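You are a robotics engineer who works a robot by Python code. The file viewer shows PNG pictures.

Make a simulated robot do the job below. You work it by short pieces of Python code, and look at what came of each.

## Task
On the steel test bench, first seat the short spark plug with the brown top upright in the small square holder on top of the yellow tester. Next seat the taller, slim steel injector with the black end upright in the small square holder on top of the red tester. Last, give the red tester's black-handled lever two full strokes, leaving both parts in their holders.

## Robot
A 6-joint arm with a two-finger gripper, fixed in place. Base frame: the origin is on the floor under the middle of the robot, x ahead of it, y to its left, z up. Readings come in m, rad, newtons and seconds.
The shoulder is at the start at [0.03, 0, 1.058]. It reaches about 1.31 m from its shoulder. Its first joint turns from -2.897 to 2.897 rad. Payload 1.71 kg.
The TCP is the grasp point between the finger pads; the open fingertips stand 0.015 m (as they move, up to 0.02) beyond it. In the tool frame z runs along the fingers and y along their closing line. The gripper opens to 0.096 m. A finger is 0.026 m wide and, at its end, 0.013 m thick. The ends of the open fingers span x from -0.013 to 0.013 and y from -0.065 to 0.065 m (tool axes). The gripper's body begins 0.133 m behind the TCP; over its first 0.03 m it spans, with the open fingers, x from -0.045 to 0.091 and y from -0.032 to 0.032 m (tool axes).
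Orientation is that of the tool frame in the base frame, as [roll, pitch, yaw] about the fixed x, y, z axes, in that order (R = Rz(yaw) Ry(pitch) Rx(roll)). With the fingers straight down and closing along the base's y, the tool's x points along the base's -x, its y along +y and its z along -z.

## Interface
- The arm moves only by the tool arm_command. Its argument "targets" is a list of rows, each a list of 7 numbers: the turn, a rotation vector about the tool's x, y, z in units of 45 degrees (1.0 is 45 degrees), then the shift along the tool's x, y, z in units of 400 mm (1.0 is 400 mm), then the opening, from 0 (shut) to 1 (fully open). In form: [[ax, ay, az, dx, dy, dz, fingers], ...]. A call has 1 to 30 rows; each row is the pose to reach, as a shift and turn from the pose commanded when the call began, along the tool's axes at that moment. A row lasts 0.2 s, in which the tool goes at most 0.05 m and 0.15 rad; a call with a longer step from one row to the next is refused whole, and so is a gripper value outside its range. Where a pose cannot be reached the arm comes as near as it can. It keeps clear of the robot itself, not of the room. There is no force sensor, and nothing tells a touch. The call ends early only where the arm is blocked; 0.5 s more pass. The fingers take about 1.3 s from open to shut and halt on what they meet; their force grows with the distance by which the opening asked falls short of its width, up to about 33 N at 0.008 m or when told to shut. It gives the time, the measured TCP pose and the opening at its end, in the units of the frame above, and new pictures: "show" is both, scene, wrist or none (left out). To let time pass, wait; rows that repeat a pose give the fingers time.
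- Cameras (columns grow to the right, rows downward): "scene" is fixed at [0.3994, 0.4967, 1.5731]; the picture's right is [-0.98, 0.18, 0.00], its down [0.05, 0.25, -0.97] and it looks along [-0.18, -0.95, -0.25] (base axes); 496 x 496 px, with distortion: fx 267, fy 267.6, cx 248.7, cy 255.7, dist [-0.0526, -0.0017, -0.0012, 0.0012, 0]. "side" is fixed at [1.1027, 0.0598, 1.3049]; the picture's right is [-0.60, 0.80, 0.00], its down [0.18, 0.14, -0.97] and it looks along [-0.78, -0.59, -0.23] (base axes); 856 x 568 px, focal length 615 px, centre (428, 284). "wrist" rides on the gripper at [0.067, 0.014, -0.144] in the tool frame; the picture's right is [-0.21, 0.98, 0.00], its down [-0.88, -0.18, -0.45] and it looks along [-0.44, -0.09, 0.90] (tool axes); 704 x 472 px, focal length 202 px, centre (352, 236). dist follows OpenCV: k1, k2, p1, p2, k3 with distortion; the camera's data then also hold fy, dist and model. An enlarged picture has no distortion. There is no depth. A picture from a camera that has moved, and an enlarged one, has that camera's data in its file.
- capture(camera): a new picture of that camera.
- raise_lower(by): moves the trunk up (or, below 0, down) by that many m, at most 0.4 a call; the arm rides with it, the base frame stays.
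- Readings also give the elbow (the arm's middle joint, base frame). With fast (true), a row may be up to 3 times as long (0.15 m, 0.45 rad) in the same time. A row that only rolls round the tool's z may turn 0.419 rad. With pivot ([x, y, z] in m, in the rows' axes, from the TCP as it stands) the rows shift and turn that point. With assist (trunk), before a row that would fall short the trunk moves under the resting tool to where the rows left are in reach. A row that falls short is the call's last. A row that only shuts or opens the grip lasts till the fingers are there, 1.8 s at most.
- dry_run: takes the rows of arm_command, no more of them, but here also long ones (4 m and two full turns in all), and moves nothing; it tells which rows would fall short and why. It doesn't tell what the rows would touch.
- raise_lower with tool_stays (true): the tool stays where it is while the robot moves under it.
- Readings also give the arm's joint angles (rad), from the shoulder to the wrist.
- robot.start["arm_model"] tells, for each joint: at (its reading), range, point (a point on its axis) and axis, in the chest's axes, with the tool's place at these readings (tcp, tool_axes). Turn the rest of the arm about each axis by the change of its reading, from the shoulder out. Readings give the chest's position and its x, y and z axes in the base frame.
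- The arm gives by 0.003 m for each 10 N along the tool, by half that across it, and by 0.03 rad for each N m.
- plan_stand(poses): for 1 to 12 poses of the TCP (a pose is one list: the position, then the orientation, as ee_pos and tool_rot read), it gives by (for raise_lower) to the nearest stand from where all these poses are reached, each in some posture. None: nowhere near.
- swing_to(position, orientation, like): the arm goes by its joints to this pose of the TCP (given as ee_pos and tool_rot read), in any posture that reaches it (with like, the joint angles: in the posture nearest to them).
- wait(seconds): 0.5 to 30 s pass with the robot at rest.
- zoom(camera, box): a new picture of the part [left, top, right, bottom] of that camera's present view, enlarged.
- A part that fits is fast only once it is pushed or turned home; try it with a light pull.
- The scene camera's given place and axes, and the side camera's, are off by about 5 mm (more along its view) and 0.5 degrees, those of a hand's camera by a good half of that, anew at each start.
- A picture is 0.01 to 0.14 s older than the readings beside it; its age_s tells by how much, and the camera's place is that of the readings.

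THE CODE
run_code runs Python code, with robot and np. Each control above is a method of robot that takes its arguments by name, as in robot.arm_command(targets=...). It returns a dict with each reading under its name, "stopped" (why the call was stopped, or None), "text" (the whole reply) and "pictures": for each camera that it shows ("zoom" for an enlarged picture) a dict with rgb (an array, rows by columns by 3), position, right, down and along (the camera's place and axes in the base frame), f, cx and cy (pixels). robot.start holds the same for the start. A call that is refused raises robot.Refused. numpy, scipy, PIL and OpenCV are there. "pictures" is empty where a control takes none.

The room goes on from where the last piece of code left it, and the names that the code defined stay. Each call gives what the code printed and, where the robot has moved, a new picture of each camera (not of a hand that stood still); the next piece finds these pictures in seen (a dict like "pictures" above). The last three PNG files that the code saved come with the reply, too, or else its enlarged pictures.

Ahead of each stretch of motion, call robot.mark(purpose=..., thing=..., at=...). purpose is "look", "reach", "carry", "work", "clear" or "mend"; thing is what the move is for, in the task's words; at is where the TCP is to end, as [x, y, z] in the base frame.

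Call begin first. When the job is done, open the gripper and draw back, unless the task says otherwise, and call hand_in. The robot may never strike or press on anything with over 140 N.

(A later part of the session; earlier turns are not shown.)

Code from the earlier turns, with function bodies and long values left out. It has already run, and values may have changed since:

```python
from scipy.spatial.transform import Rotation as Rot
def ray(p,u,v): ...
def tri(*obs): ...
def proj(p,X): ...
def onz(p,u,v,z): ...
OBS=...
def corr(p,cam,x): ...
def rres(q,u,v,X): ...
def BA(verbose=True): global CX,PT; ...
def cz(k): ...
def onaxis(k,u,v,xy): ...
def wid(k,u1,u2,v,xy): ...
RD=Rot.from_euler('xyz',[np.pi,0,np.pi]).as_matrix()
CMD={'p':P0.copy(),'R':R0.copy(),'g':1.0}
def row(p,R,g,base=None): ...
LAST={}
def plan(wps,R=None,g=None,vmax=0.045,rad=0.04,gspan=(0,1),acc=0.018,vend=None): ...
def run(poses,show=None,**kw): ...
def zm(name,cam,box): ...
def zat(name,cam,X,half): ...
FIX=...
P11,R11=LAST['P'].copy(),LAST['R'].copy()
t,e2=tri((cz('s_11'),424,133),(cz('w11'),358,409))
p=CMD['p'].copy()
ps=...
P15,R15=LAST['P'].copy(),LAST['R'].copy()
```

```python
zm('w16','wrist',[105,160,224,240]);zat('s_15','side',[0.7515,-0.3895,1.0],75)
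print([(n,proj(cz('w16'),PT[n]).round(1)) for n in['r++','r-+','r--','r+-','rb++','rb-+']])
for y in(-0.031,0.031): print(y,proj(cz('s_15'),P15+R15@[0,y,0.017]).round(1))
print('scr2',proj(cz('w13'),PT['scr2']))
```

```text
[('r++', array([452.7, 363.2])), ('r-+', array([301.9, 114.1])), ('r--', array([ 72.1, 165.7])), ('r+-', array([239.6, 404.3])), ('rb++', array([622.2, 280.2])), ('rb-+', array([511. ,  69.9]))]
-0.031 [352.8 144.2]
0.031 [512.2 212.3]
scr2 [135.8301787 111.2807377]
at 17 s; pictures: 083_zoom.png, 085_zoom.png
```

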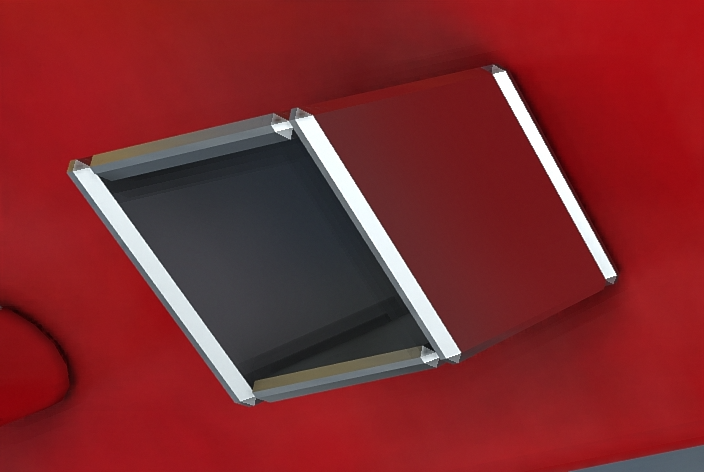

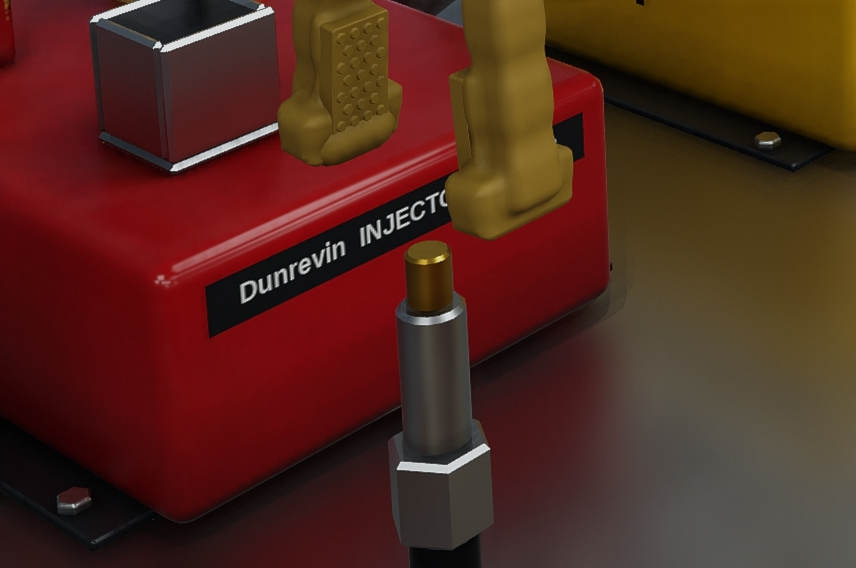

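```python
OBS['injtop']+= [('w15',348,265),('w14',467,361)]
OBS['r++'].append(('w16',455,361));OBS['r-+'].append(('w16',297,110));OBS['r--'].append(('w16',72,161));OBS['r+-'].append(('w16',241,404));OBS['rb++'].append(('w16',617,280));OBS['rb-+'].append(('w16',502,66))
OBS['scr2'].append(('w13',138,116));OBS['levtip'].append(('w14',508,211))
OBS['hub']=[('w13',245,132),('w3',59,78)]
OBS['plug2']=[('w12',363,311),('s_12',426,168),('c_12',252,202)]
OBS['y++'].append(('w12',449,274));OBS['y-+'].append(('w12',422,120));OBS['y--'].append(('w12',259,155));OBS['y+-'].append(('w12',298,305))
FIX+= [('s_15',343,149,P15+R15@[0,-0.031,0.017],0.001),('s_15',511,216,P15+R15@[0,0.031,0.017],0.001)]
BA()
for h in 'ry': print(h,np.mean([PT[h+a] for a in('++','-+','--','+-')],0).round(4))
print('inj from close wrist',onz(cz('w15'),348,265,PT['injtop'][2]).round(4))
```

```text
cost 33.28125871127456
[[ 0.0006 -0.0029  0.003  -0.0055 -0.003  -0.0003]
 [ 0.0068  0.0016  0.005   0.0013  0.0012  0.0064]
 [-0.0009 -0.0021 -0.0025 -0.0044 -0.0018 -0.0021]]
r++ [ 0.7214 -0.5485  1.0155] sd [0.0012 0.0014 0.0011] [0.4, 0.7, 0.2, 0.2]
r-+ [ 0.6809 -0.5487  1.0149] sd [0.0012 0.0014 0.001 ] [0.5, 0.7, 0.6, 0.1]
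r-- [ 0.6808 -0.5877  1.0143] sd [0.0012 0.0014 0.0011] [0.2, 0.2, 0.5, 0.2]
r+- [ 0.7214 -0.5883  1.0147] sd [0.0012 0.0015 0.0011] [0.7, 0.5, 0.8, 0.1]
y++ [ 0.3996 -0.571   1.034 ] sd [0.0012 0.0012 0.0009] [0.6, 0.9, 0.5, 0.3, 0.2]
y-+ [ 0.3633 -0.571   1.0335] sd [0.0012 0.0013 0.001 ] [0.8, 0.6, 0.1, 0.6, 0.4]
y-- [ 0.3636 -0.6077  1.0327] sd [0.0012 0.0013 0.0009] [1.5, 0.2, 0.1, 0.2]
y+- [ 0.4005 -0.6072  1.0335] sd [0.0012 0.0013 0.001 ] [0.4, 0.2, 0.5, 0.3]
rb++ [ 0.7219 -0.5493  0.9728] sd [0.0012 0.0015 0.0013] [0.5, 0.5, 0.2]
rb-+ [ 0.6813 -0.5482  0.9736] sd [0.0012 0.0014 0.0013] [1.4, 1.3, 1.2, 0.3]
yb++ [ 0.3998 -0.5709  1.0012] sd [0.0013 0.0013 0.0009] [0.2, 0.5, 0.1]
yb-+ [ 0.3636 -0.5712  1.0008] sd [0.0013 0.0013 0.0009] [0.4, 0.3, 1.0, 0.2]
plugtop [ 0.2741 -0.4088  0.9648] sd [0.0013 0.0012 0.0009] [0.1, 0.6, 0.5, 0.4]
plugbot [ 0.2748 -0.4083  0.8807] sd [0.0015 0.0017 0.0012] [0.0, 0.0]
injtop [ 0.7502 -0.3887  1.0117] sd [0.0012 0.0013 0.0009] [0.2, 0.9, 0.2, 1.2, 0.7]
injbot [ 0.7522 -0.3879  0.8824] sd [0.0013 0.0016 0.0013] [0.1, 0.2]
gauge [ 0.7104 -0.651   1.2114] sd [0.0013 0.002  0.0012] [0.1, 0.1]
ygauge [ 0.2916 -0.6495  1.0278] sd [0.0013 0.0015 0.001 ] [0.4, 1.0, 0.1]
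levtip [ 0.551  -0.4491  1.1005] sd [0.0012 0.0013 0.0009] [0.6, 0.5, 0.2, 0.3]
scr1 [ 0.5731 -0.5393  0.8869] sd [0.0014 0.0014 0.0013] [0.2, 0.3, 0.5]
scr2 [ 0.5736 -0.7     0.8867] sd [0.0016 0.0014 0.0016] [0.1, 1.1, 0.6]
scr5 [ 0.4609 -0.5385  0.8879] sd [0.0015 0.0018 0.0013] [0.2, 0.2]
scr6 [ 0.2225 -0.5401  0.8864] sd [0.0013 0.0014 0.0014] [0.9, 0.0, 0.3]
scr7 [ 0.2227 -0.7007  0.8864] sd [0.0013 0.0016 0.0013] [0.1, 0.3]
hub [ 0.5533 -0.6492  0.9376] sd [0.0053 0.0022 0.0069] [0.3, 0.7]
plug2 [ 0.3831 -0.5884  1.0891] sd [0.0012 0.0013 0.001 ] [0.2, 0.2, 0.7]
r [ 0.7011 -0.5683  1.0148]
y [ 0.3817 -0.5892  1.0334]
inj from close wrist [ 0.7498 -0.3899  1.0117]
at 17 s; pictures: none, as the robot has not moved
```

```python
ps=plan([[0.7515,-0.3910,0.9755]],g=0.40,vmax=0.025)
ps.append((ps[-1][0],RD,0.40));ps.append((ps[-1][0],RD,0.0))
r=run(ps)
zat('w17','wrist',[0.750,-0.389,0.97],50);zat('s_17','side',[0.750,-0.389,0.95],85);zat('c_17','scene',[0.75,-0.389,0.95],42)
P17,R17=LAST['P'].copy(),LAST['R'].copy()
for k in('w17','s_17','c_17'): print(k,proj(cz(k),PT['injtop']).round(1),proj(cz(k),PT['injbot']).round(1))
```

```text
rows 6 t 19.1 stopped None pos [0.7504, -0.3919, 0.9779] err mm [-1.1 -0.9  2.4] rot err [-0.0016 -0.      0.0026] grip 0.0182 q [0.51, 0.635, 0.0, 2.063, 0.007, 1.555, -0.513] trunk [-0.225, 0.165]
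w17 [359.5 366.6] [359.1 102.6]
s_17 [418.6 166.1] [438.8 553.5]
c_17 [267.8 143.7] [292.6 313.4]
at 19 s; pictures: scene, wrist, side, 088_zoom.png, 090_zoom.png, 092_zoom.png
```

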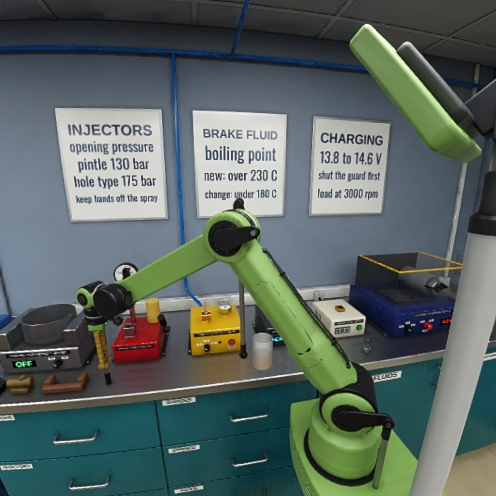

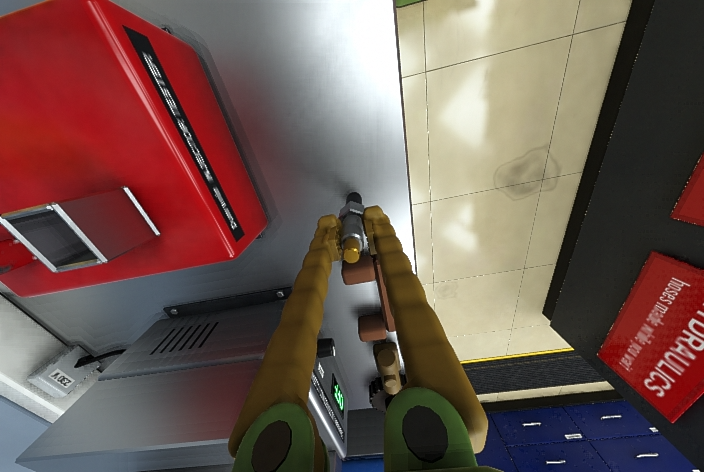

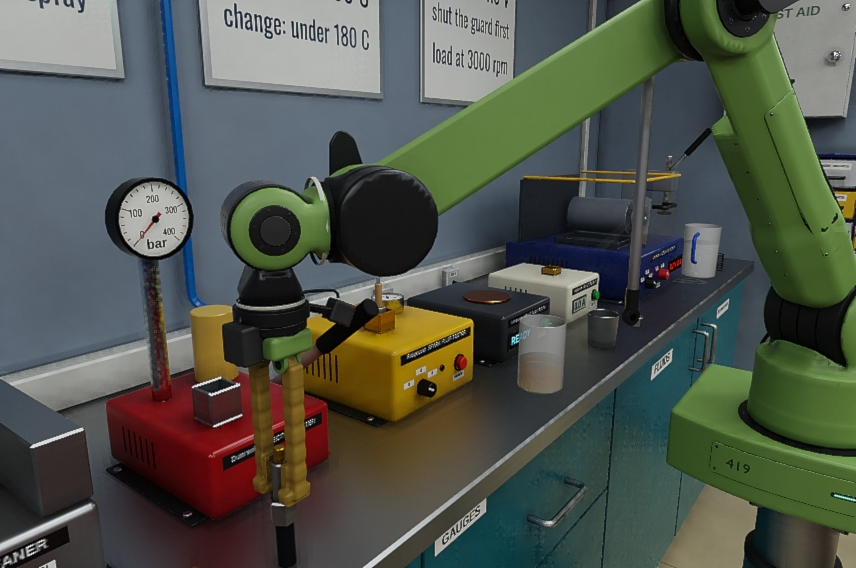

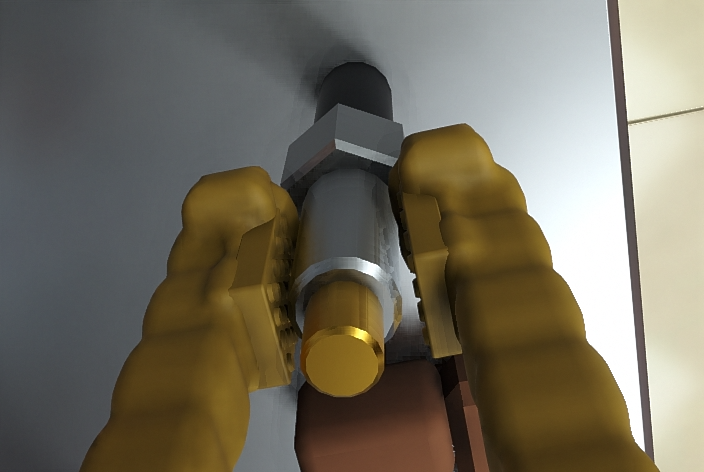

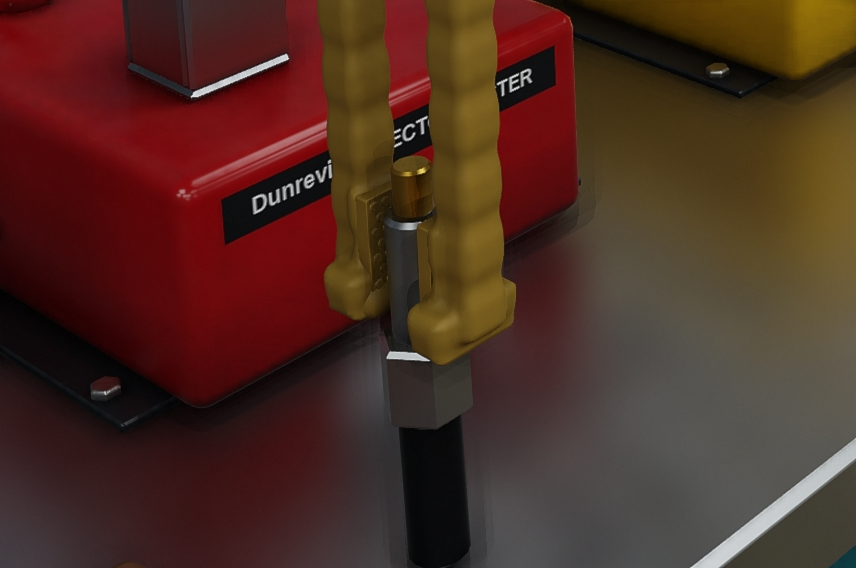

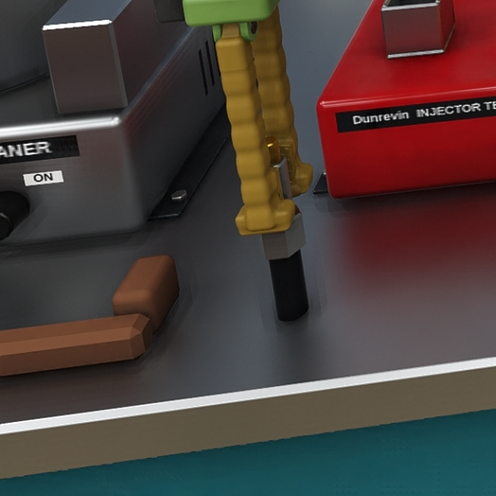

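```python
robot.mark(purpose='carry',thing='injector',at=[0.701,-0.5685,1.073])
r=run(plan([[0.7515,-0.391,1.147],[0.7025,-0.5695,1.147],[0.7025,-0.5695,1.123]],rad=[0.11,0.03]))
zat('w18','wrist',[0.701,-0.5685,1.06],50);zat('s_18','side',[0.701,-0.5685,1.07],85);zat('c_18','scene',[0.701,-0.5685,1.07],42)
P18,R18=LAST['P'].copy(),LAST['R'].copy()
for k in('w18','s_18','c_18'): print(k,'bot',proj(cz(k),P18+R18@[0,0,0.096]).round(1),'top',proj(cz(k),P18+R18@[0,0,-0.0335]).round(1),[(n,proj(cz(k),PT[n]).round(1)) for n in['r++','r-+','r--','r+-']])
```

```text
rows 10 t 21.6 stopped None pos [0.7034, -0.5703, 1.1232] err mm [ 0.9 -0.8  0.2] rot err [0.0006 0.     0.0026] grip 0.0182 q [0.719, 0.667, 0.0, 1.709, 0.01, 1.559, -0.723] trunk [-0.225, 0.165]
w18 bot [348.4 211.1] top [348.1 478.4] [('r++', array([438.7, 246. ])), ('r-+', array([413.1,  97.6])), ('r--', array([266. , 127.7])), ('r+-', array([298.1, 272.3]))]
s_18 bot [430.2 398.1] top [399.6  47.4] [('r++', array([424.4, 459.4])), ('r-+', array([522. , 424.7])), ('r--', array([458.3, 401.7])), ('r+-', array([359.8, 434. ]))]
c_18 bot [274.2 293.7] top [252.3 130.1] [('r++', array([242.1, 325.6])), ('r-+', array([301.8, 320.5])), ('r--', array([313.9, 294.9])), ('r+-', array([256.7, 299.3]))]
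at 22 s; pictures: scene, wrist, side, 096_zoom.png, 098_zoom.png, 100_zoom.png
```

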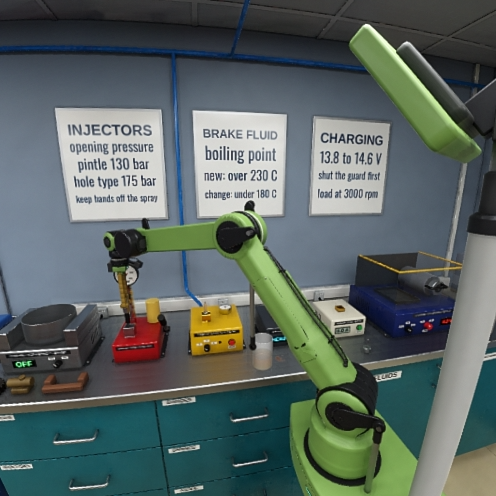

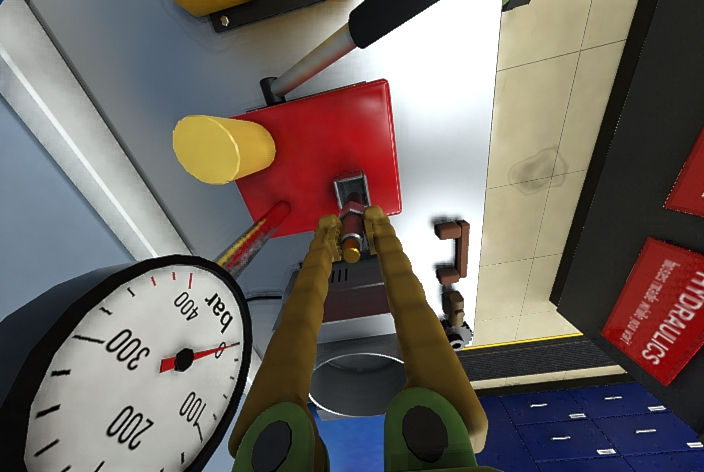

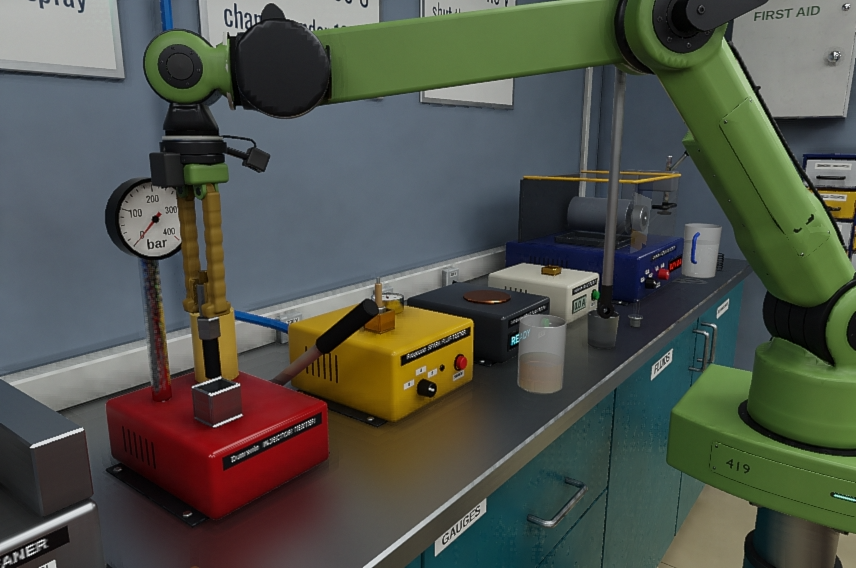

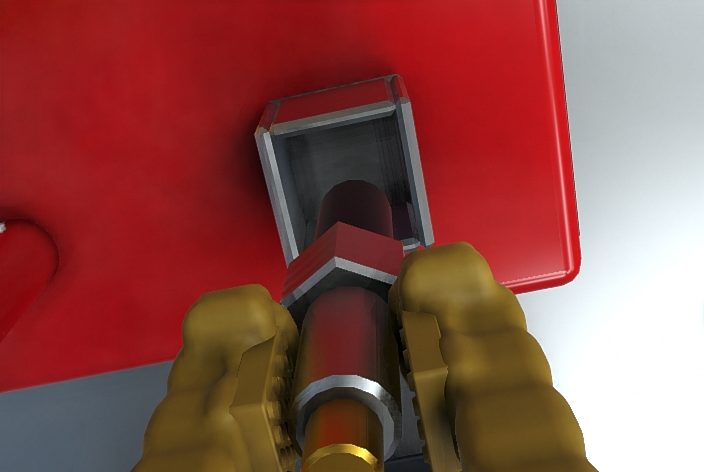

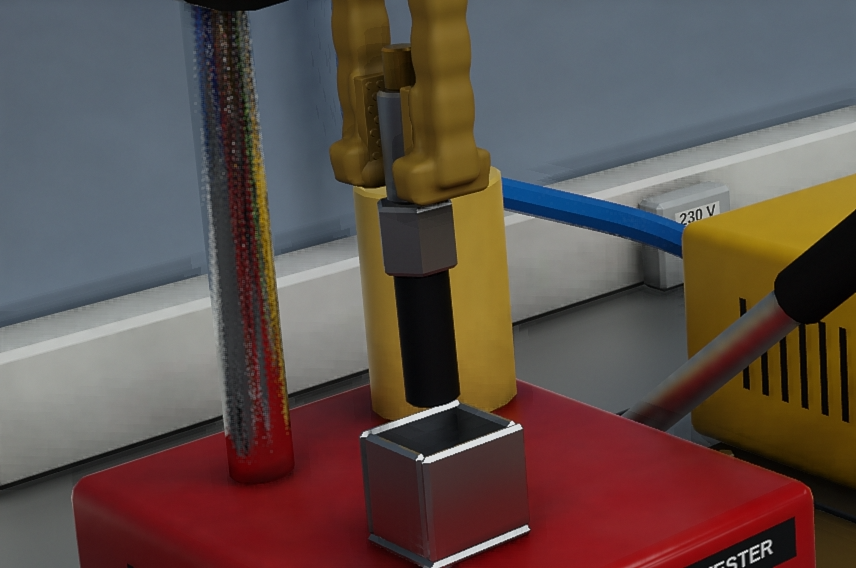

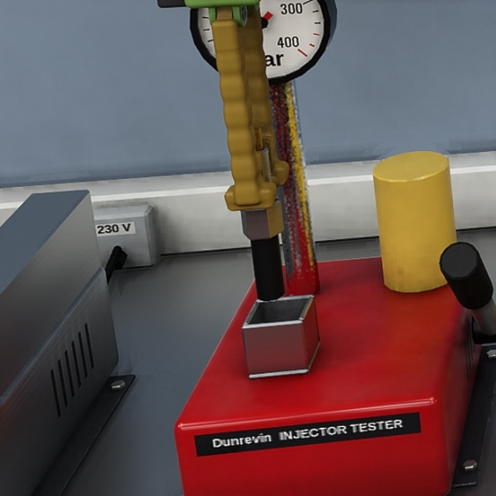

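```python
b,e=tri((cz('s_18'),432,398),(cz('c_18'),271,294),(cz('w18'),354,214));t,e2=tri((cz('s_18'),397,48),(cz('w18'),343,481))
print(b,e,t,e2,'in tool',(R18.T@(b-P18)).round(4),(R18.T@(t-P18)).round(4))
print('fixed only',tri((cz('s_18'),432,398),(cz('c_18'),271,294)))
cs=[onz(cz('w18'),u,v,1.0148) for u,v in[(408,99),(255,133),(433,246)]];print(np.round(cs,4),((cs[1]+cs[2])/2).round(4))
print('floor',onaxis('s_rh',382,462,PT['r++'][:2]).round(4),onaxis('s_rh',382,484,PT['r++'][:2]).round(4))
zm('w19','wrist',[235,40,354,120]);zm('w20','wrist',[310,0,459,100]);zm('c_20','scene',[145,305,185,345])
```

```text
[ 0.7044 -0.5685  1.028 ] [0.0006, 0.0007, 0.0005] [ 0.7039 -0.5712  1.1564] [0.0, 0.0] in tool [-0.001   0.0017  0.0952] [-0.0005 -0.0009 -0.0332]
fixed only (array([ 0.7048, -0.5671,  1.0286]), [0.0002, 0.0002])
[[ 0.681  -0.55    1.0148]
 [ 0.6815 -0.5908  1.0148]
 [ 0.7213 -0.55    1.0148]] [ 0.7014 -0.5704  1.0148]
floor [ 0.7215 -0.5485  0.9767] [ 0.7218 -0.5487  0.9727]
at 22 s; pictures: 102_zoom.png, 103_zoom.png, 104_zoom.png
```

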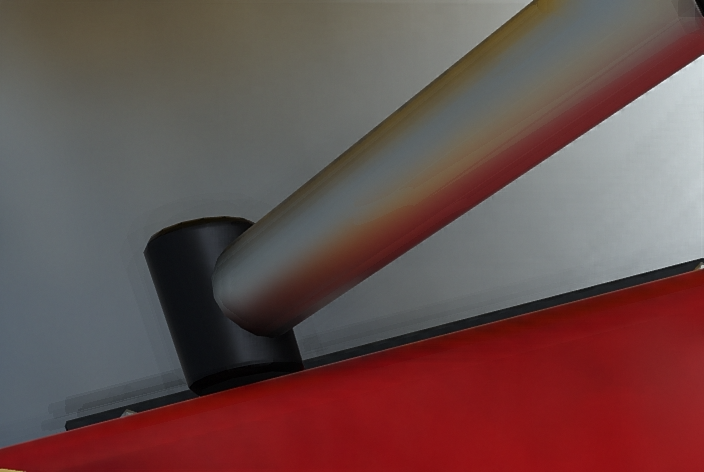

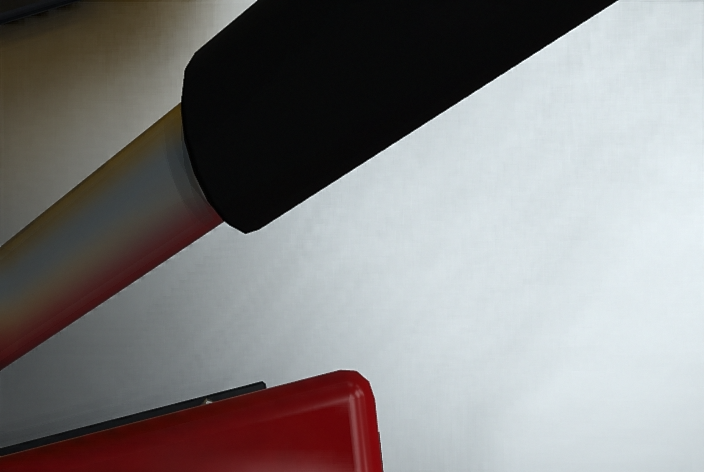

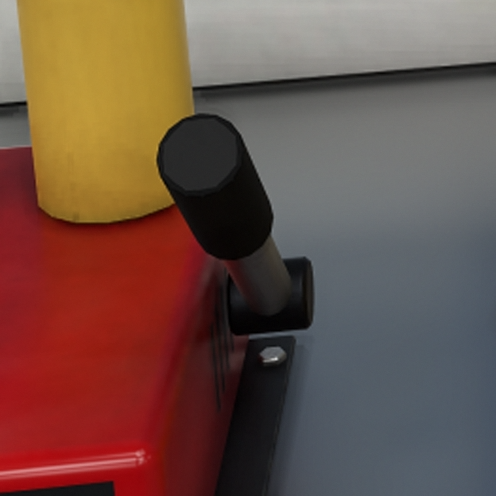

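```python
c=CMD['p']+[-0.0035,0.0003,0]
RI=Rot.from_rotvec([-0.012,0,0]).as_matrix()@RD
ps=[(c+[0,0,dz],RI,0.0) for dz in(-0.006,-0.019,-0.033,-0.043,-0.0495,-0.053)]
r=run(ps)
zat('w21','wrist',[0.701,-0.5685,1.05],55);zat('s_21','side',[0.701,-0.5685,1.045],80);zat('c_21','scene',[0.701,-0.5685,1.05],42)
P21,R21=LAST['P'].copy(),LAST['R'].copy()
for k in('w21','s_21','c_21'): print(k,'top',proj(cz(k),P21+R21@[-0.0005,-0.0009,-0.0332]).round(1))
```

```text
rows 6 t 23.1 stopped None pos [0.6979, -0.569, 1.0739] err mm [-1.1  0.2  3.9] rot err [ 0.0014 -0.008   0.0046] grip 0.0182 q [0.719, 0.675, 0.0, 1.813, 0.007, 1.546, -0.723] trunk [-0.225, 0.165]
w21 top [340.8 371.1]
s_21 top [420.5 108.4]
c_21 top [263.1 165.2]
at 23 s; pictures: scene, wrist, side, 107_zoom.png, 109_zoom.png, 111_zoom.png
```

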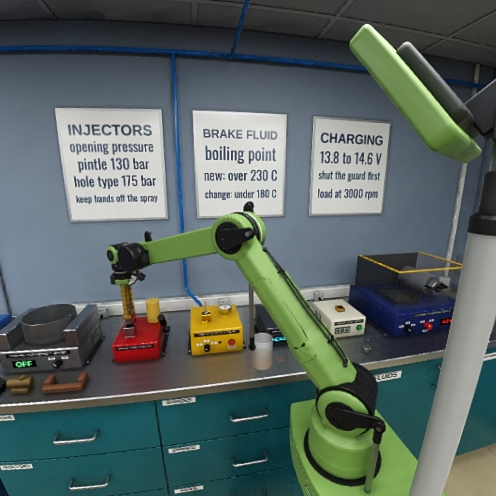

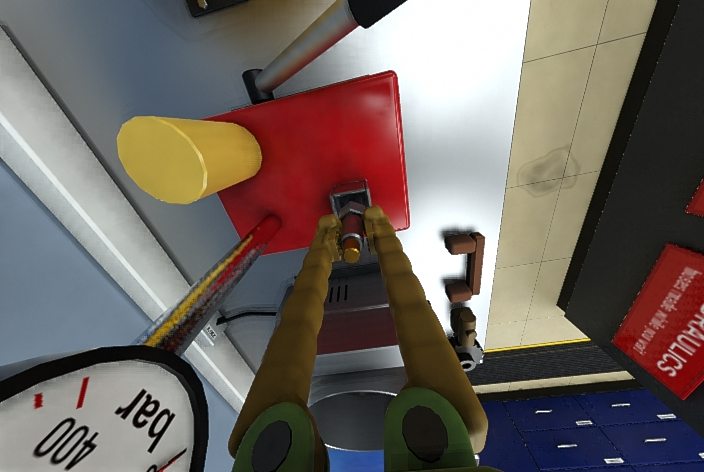

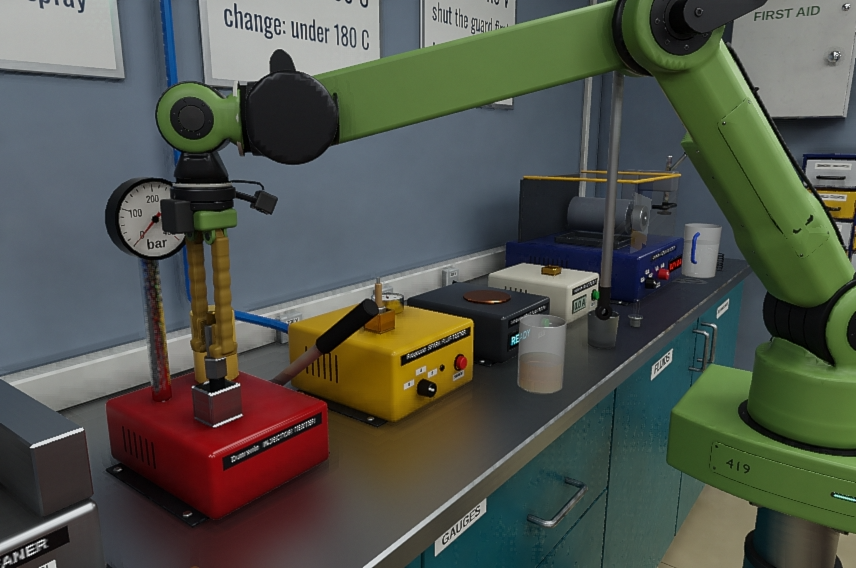

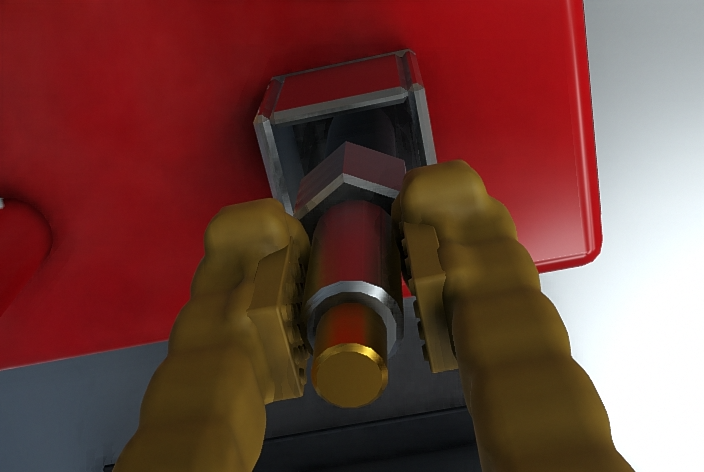

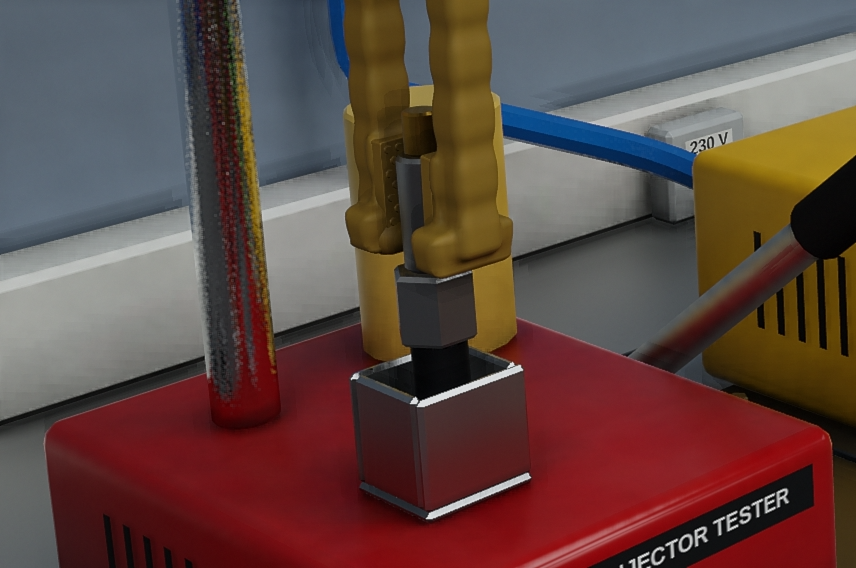

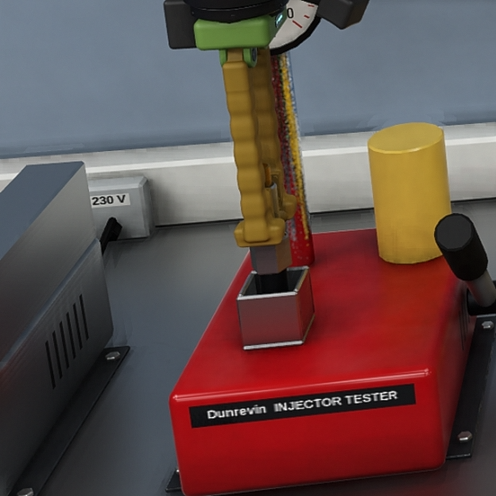

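```python
t,e2=tri((cz('s_21'),418,111),(cz('w21'),350,375));print(t,e2,(R21.T@(t-P21)).round(4))
print('hex bottom',tri((cz('s_21'),439,339),(cz('c_21'),270,268)))
print('length on bench',PT['injtop'][2]-PT['injbot'][2])
print('hub',tri((cz('w19'),222,305),(cz('c_20'),269,296)), 'hub outer face',tri((cz('c_20'),308,291),(cz('w13'),245,132),(cz('w3'),59,78)))
```

```text
[ 0.6996 -0.5686  1.1066] [0.0002, 0.0002] [-0.002   0.     -0.0327]
hex bottom (array([ 0.7015, -0.565 ,  1.0275]), [0.0001, 0.0001])
length on bench 0.1293084962312846
hub (array([ 0.5639, -0.6511,  0.9395]), [0.0012, 0.0012]) hub outer face (array([ 0.5504, -0.6483,  0.941 ]), [0.0001, 0.0006, 0.0005])
at 23 s; pictures: none, as the robot has not moved
```

```python
robot.mark(purpose='clear',thing='injector',at=[0.699,-0.569,1.148])
p=CMD['p'].copy()
ps=[(p,RI,0.28),(p,RI,0.47)]+[(p+[0.001,0,dz],RI,0.5) for dz in(0.014,0.045,0.077)]
r=run(ps)
zat('w22','wrist',[0.701,-0.5685,1.06],50);zat('s_22','side',[0.701,-0.5685,1.055],80);zat('c_22','scene',[0.701,-0.5685,1.05],42)
```

```text
rows 5 t 25.7 stopped None pos [0.6987, -0.5664, 1.1515] err mm [-1.3  2.8  4.5] rot err [ 0.0024 -0.001   0.0036] grip 0.0536 q [0.716, 0.642, 0.0, 1.665, 0.003, 1.552, -0.719] trunk [-0.225, 0.165]
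at 26 s; pictures: scene, wrist, side, 115_zoom.png, 117_zoom.png, 119_zoom.png
```

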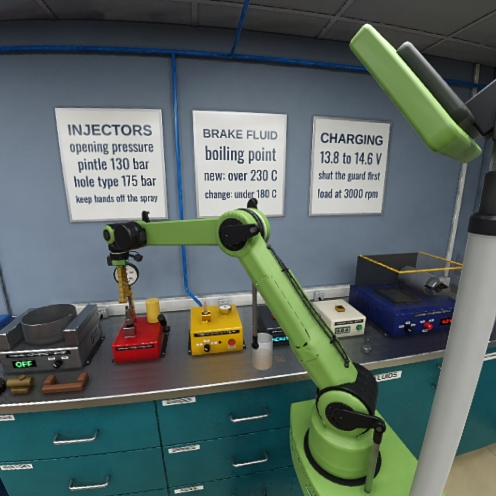

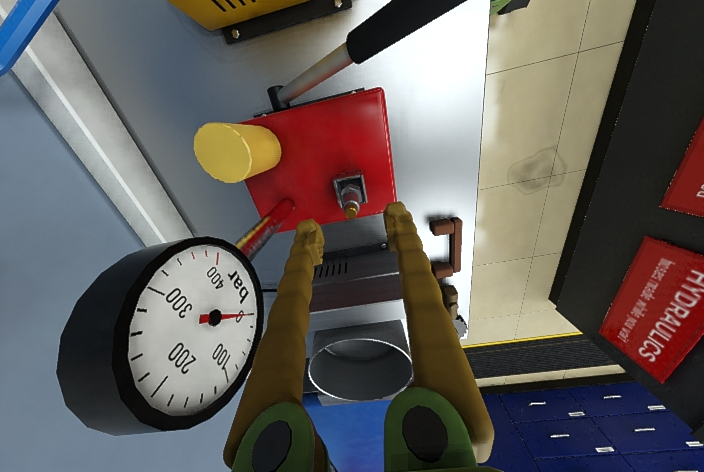

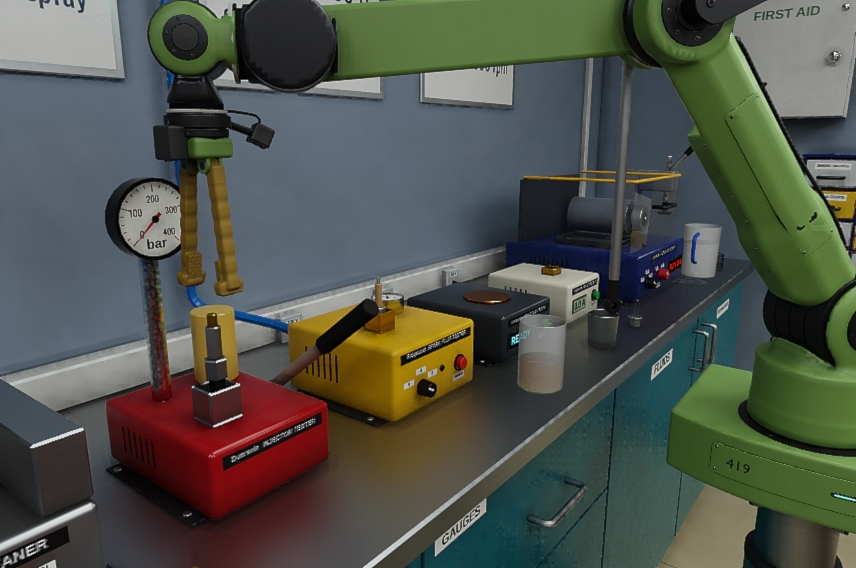

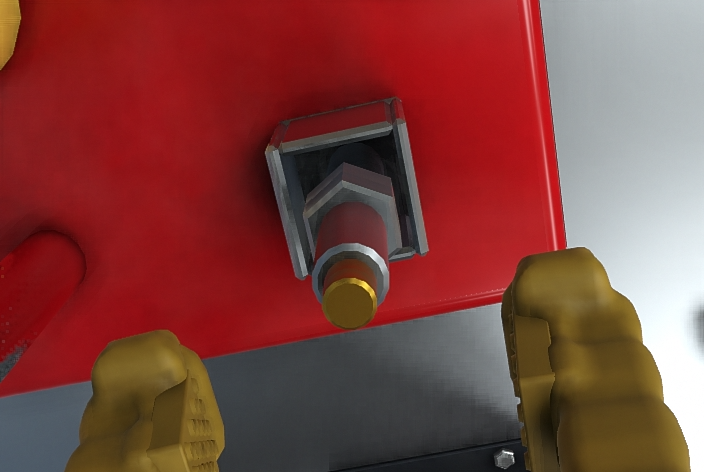

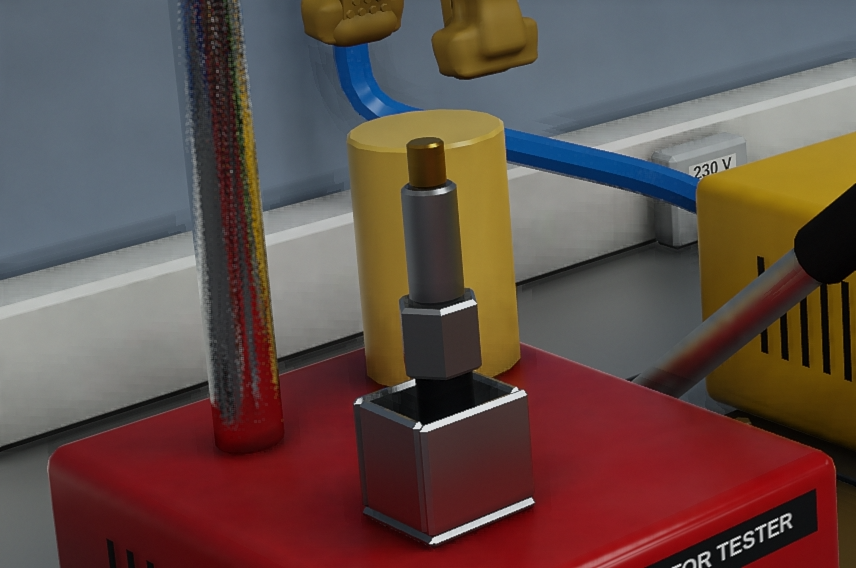

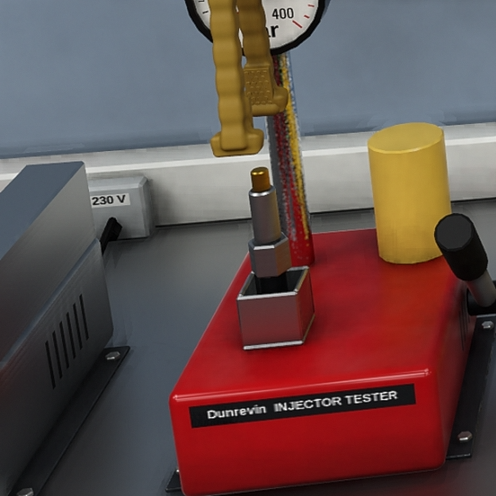

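```python
print('inj',tri((cz('s_22'),425,142),(cz('c_22'),260,171),(cz('w22'),349,304)))
HUB=np.array([0.564,-0.6487,0.9405]);TIP=PT['levtip'].copy()
d=(TIP-HUB)/np.linalg.norm(TIP-HUB);print('len',np.linalg.norm(TIP-HUB),'elev',np.degrees(np.arctan2(d[2],d[1])),d)
tau=np.radians(18);tz=np.array([0,np.sin(tau),-np.cos(tau)])
ty=np.cross(tz,d);ty/=np.linalg.norm(ty);tx=np.cross(ty,tz);RL=np.array([tx,ty,tz]).T;print(RL.round(3))
G=HUB+0.213*d+0.004*tz;print('grip',G)
def arc(deg,G0=None,R0_=None):
    Q=Rot.from_rotvec([-np.radians(deg),0,0]).as_matrix()
    return HUB+Q@((G if G0 is None else G0)-HUB),Q@(RL if R0_ is None else R0_)
for a in(0,20,30,40,45,48):
    p,R=arc(a);print(a,p.round(3),'tip',arc(a,TIP)[0].round(3),'lowest finger z',min((p+R@[x,0,0.02])[2] for x in(-.013,.013)).round(3))
pre=G-0.062*tz
ps=plan([(CMD['p']+pre)/2+[0,0.005,0.03],pre],R=RL,g=0.58,rad=0.08)
print(len(ps),np.round([q[0] for q in ps],3))
print(robot.dry_run(targets=[row(*q) for q in ps[::2]]+[row(*ps[-1]),row(G,RL,0.5)]+[row(*arc(a),0) for a in range(5,50,5)])['text'])
```

```text
inj (array([ 0.7004, -0.568 ,  1.1044]), [0.0011, 0.0008, 0.0014])
len 0.25613978663622866 elev 38.72420929604508 [-0.05085077  0.77915682  0.62476303]
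[[-0.054  0.999  0.   ]
 [ 0.95   0.052  0.309]
 [ 0.309  0.017 -0.951]]
grip [ 0.55316879 -0.48150353  1.0697703 ]
0 [ 0.553 -0.482  1.07 ] tip [ 0.551 -0.449  1.101] lowest finger z 1.047
20 [ 0.553 -0.447  1.005] tip [ 0.551 -0.406  1.023] lowest finger z 0.984
30 [ 0.553 -0.439  0.969] tip [ 0.551 -0.396  0.979] lowest finger z 0.947
40 [ 0.553 -0.438  0.932] tip [ 0.551 -0.393  0.935] lowest finger z 0.909
45 [ 0.553 -0.439  0.914] tip [ 0.551 -0.394  0.913] lowest finger z 0.89
48 [ 0.553 -0.441  0.903] tip [ 0.551 -0.396  0.899] lowest finger z 0.879
14 [[ 0.695 -0.567  1.148]
 [ 0.685 -0.561  1.151]
 [ 0.673 -0.555  1.153]
 [ 0.661 -0.549  1.155]
 [ 0.648 -0.542  1.155]
 [ 0.635 -0.536  1.155]
 [ 0.623 -0.53   1.153]
 [ 0.61  -0.525  1.151]
 [ 0.598 -0.519  1.148]
 [ 0.585 -0.514  1.144]
 [ 0.573 -0.509  1.139]
 [ 0.563 -0.505  1.134]
 [ 0.556 -0.502  1.13 ]
 [ 0.553 -0.501  1.129]]
every row is in reach
at 26 s; pictures: scene, wrist, side
```

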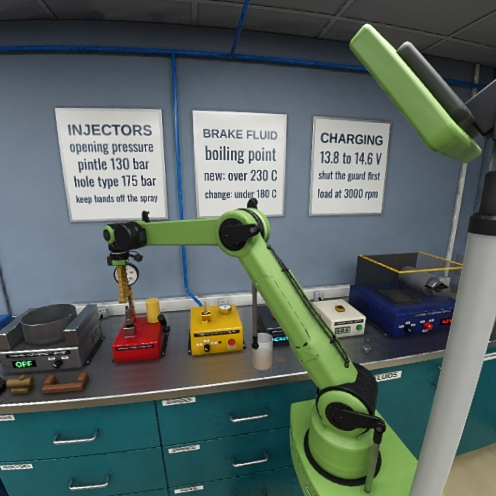

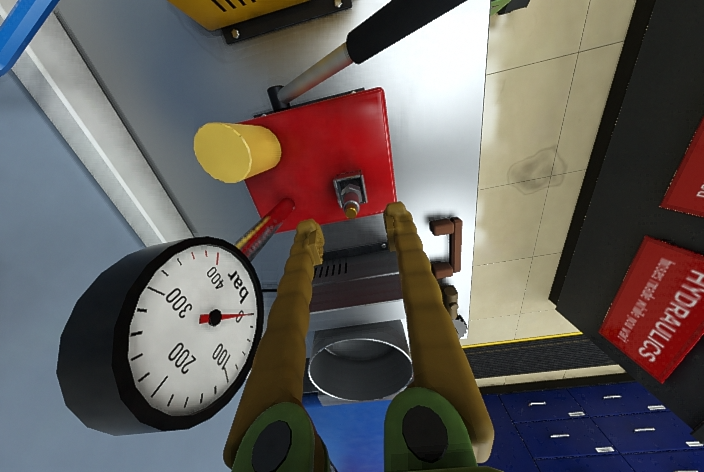

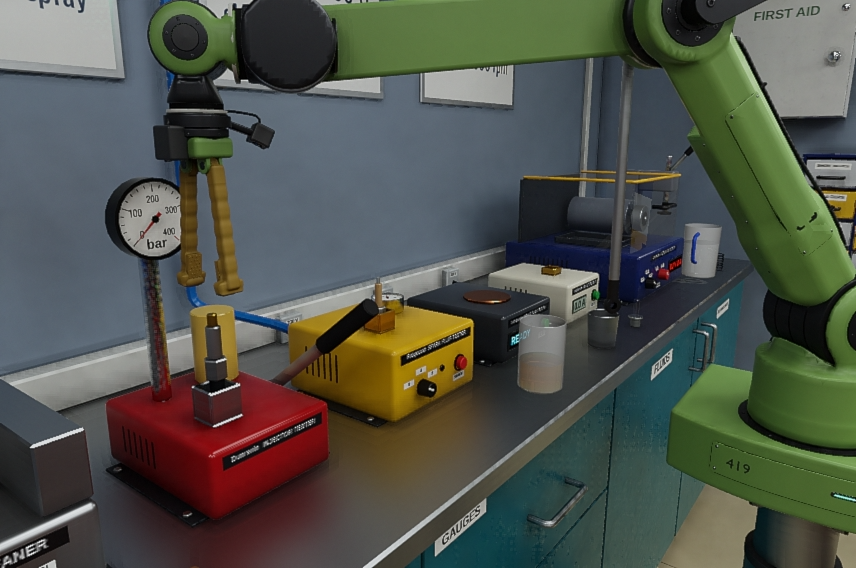

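```python
robot.mark(purpose='reach',thing="red tester's black-handled lever",at=[float(x) for x in G.round(3)])
r=run(ps)
zat('w23','wrist',G,75);zat('s_23','side',G+[0,0,0.01],70);zat('c_23','scene',G,42)
P23,R23=LAST['P'].copy(),LAST['R'].copy()
for k in('w23','s_23','c_23'): print(k,'tip',proj(cz(k),TIP).round(1),'G',proj(cz(k),G).round(1),'hub',proj(cz(k),HUB).round(1))
print('G in tool',(R23.T@(G-P23)).round(4))
```

```text
rows 14 t 29.3 stopped None pos [0.553, -0.4994, 1.1317] err mm [-0.2  1.3  3. ] rot err [-0.0014 -0.0048 -0.0025] grip 0.0552 q [0.855, 0.457, 0.0, 1.848, 0.225, 1.792, 0.682] trunk [-0.225, 0.165]
w23 tip [326.3 133.5] G [354.4 238.8] hub [423.9 512.3]
s_23 tip [508.5 238.8] G [430.7 316.8] hub [ 91.  578.6]
c_23 tip [251.6 224.1] G [258.5 243.3] hub [285.2 290.4]
G in tool [-0.002  -0.0003  0.0644]
at 29 s; pictures: scene, wrist, side, 125_zoom.png, 127_zoom.png, 129_zoom.png
```

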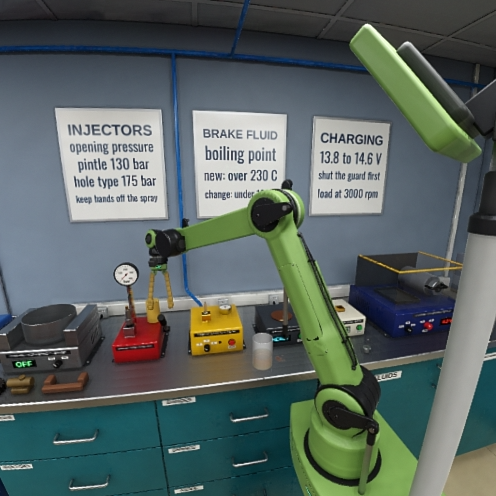

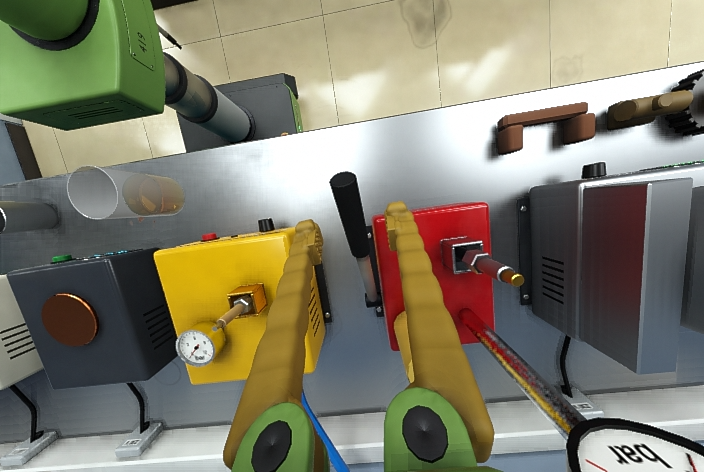

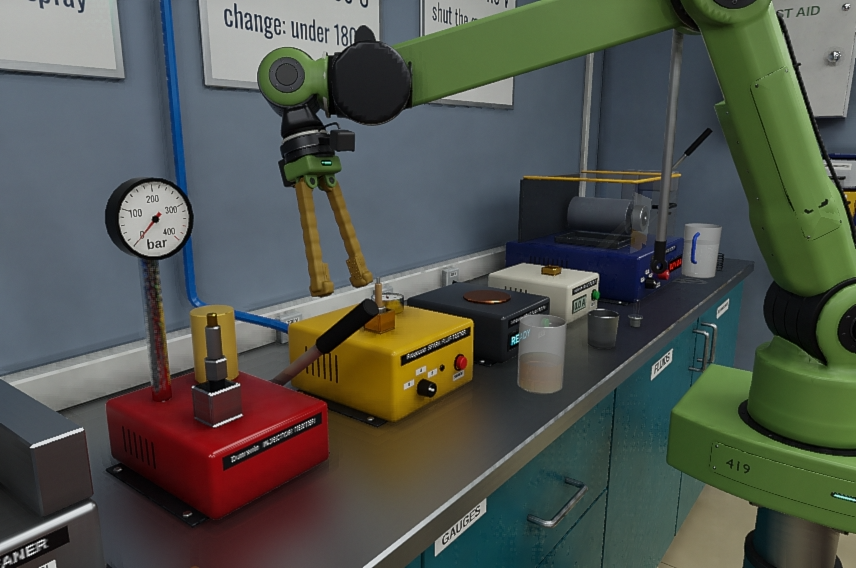

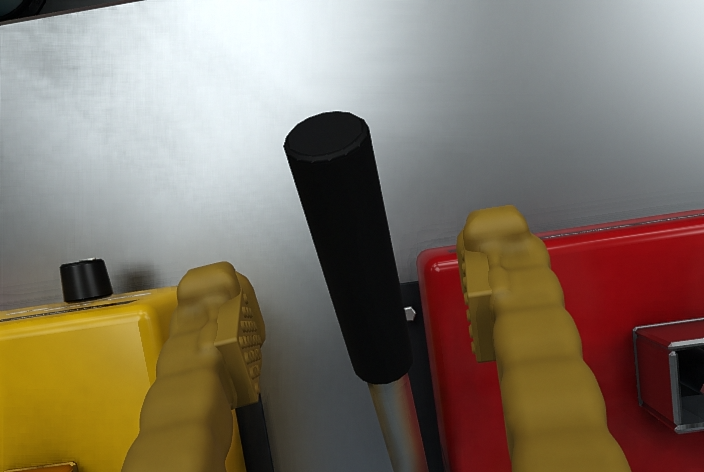

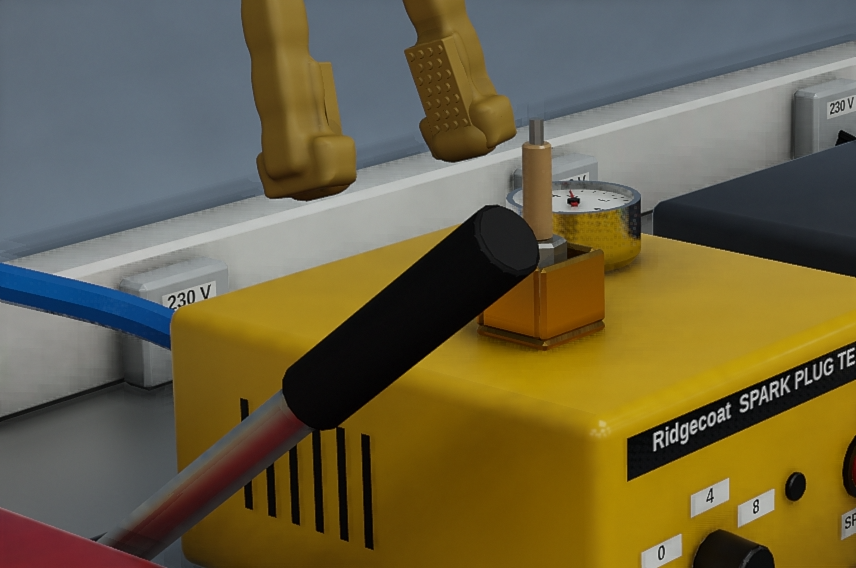

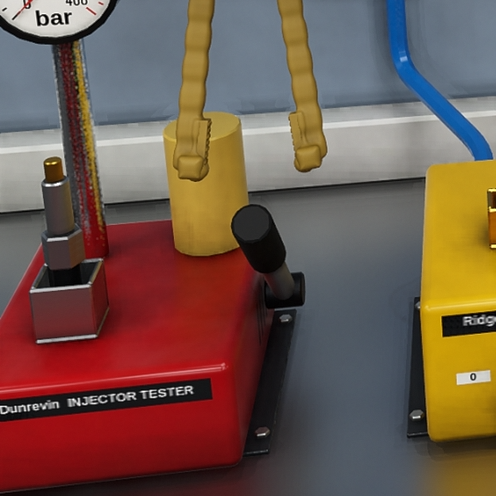

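```python
OFF=np.array([-0.0003,0.0010,0.0028])
ps=plan([G-OFF],g=0.48,vmax=0.025)
ps.append((ps[-1][0],RL,0.48));ps.append((ps[-1][0],RL,0.0))
r=run(ps)
zat('w24','wrist',G,75);zat('s_24','side',G+[0,0,0.0],70)
P24,R24=LAST['P'].copy(),LAST['R'].copy()
```

```text
rows 6 t 31.6 stopped None pos [0.5527, -0.4822, 1.0713] err mm [-0.8  0.3  4.3] rot err [-0.0006 -0.0019 -0.0026] grip 0.0233 q [0.84, 0.475, 0.0, 1.977, 0.223, 1.792, 0.7] trunk [-0.225, 0.165]
at 32 s; pictures: scene, wrist, side, 133_zoom.png, 135_zoom.png
```

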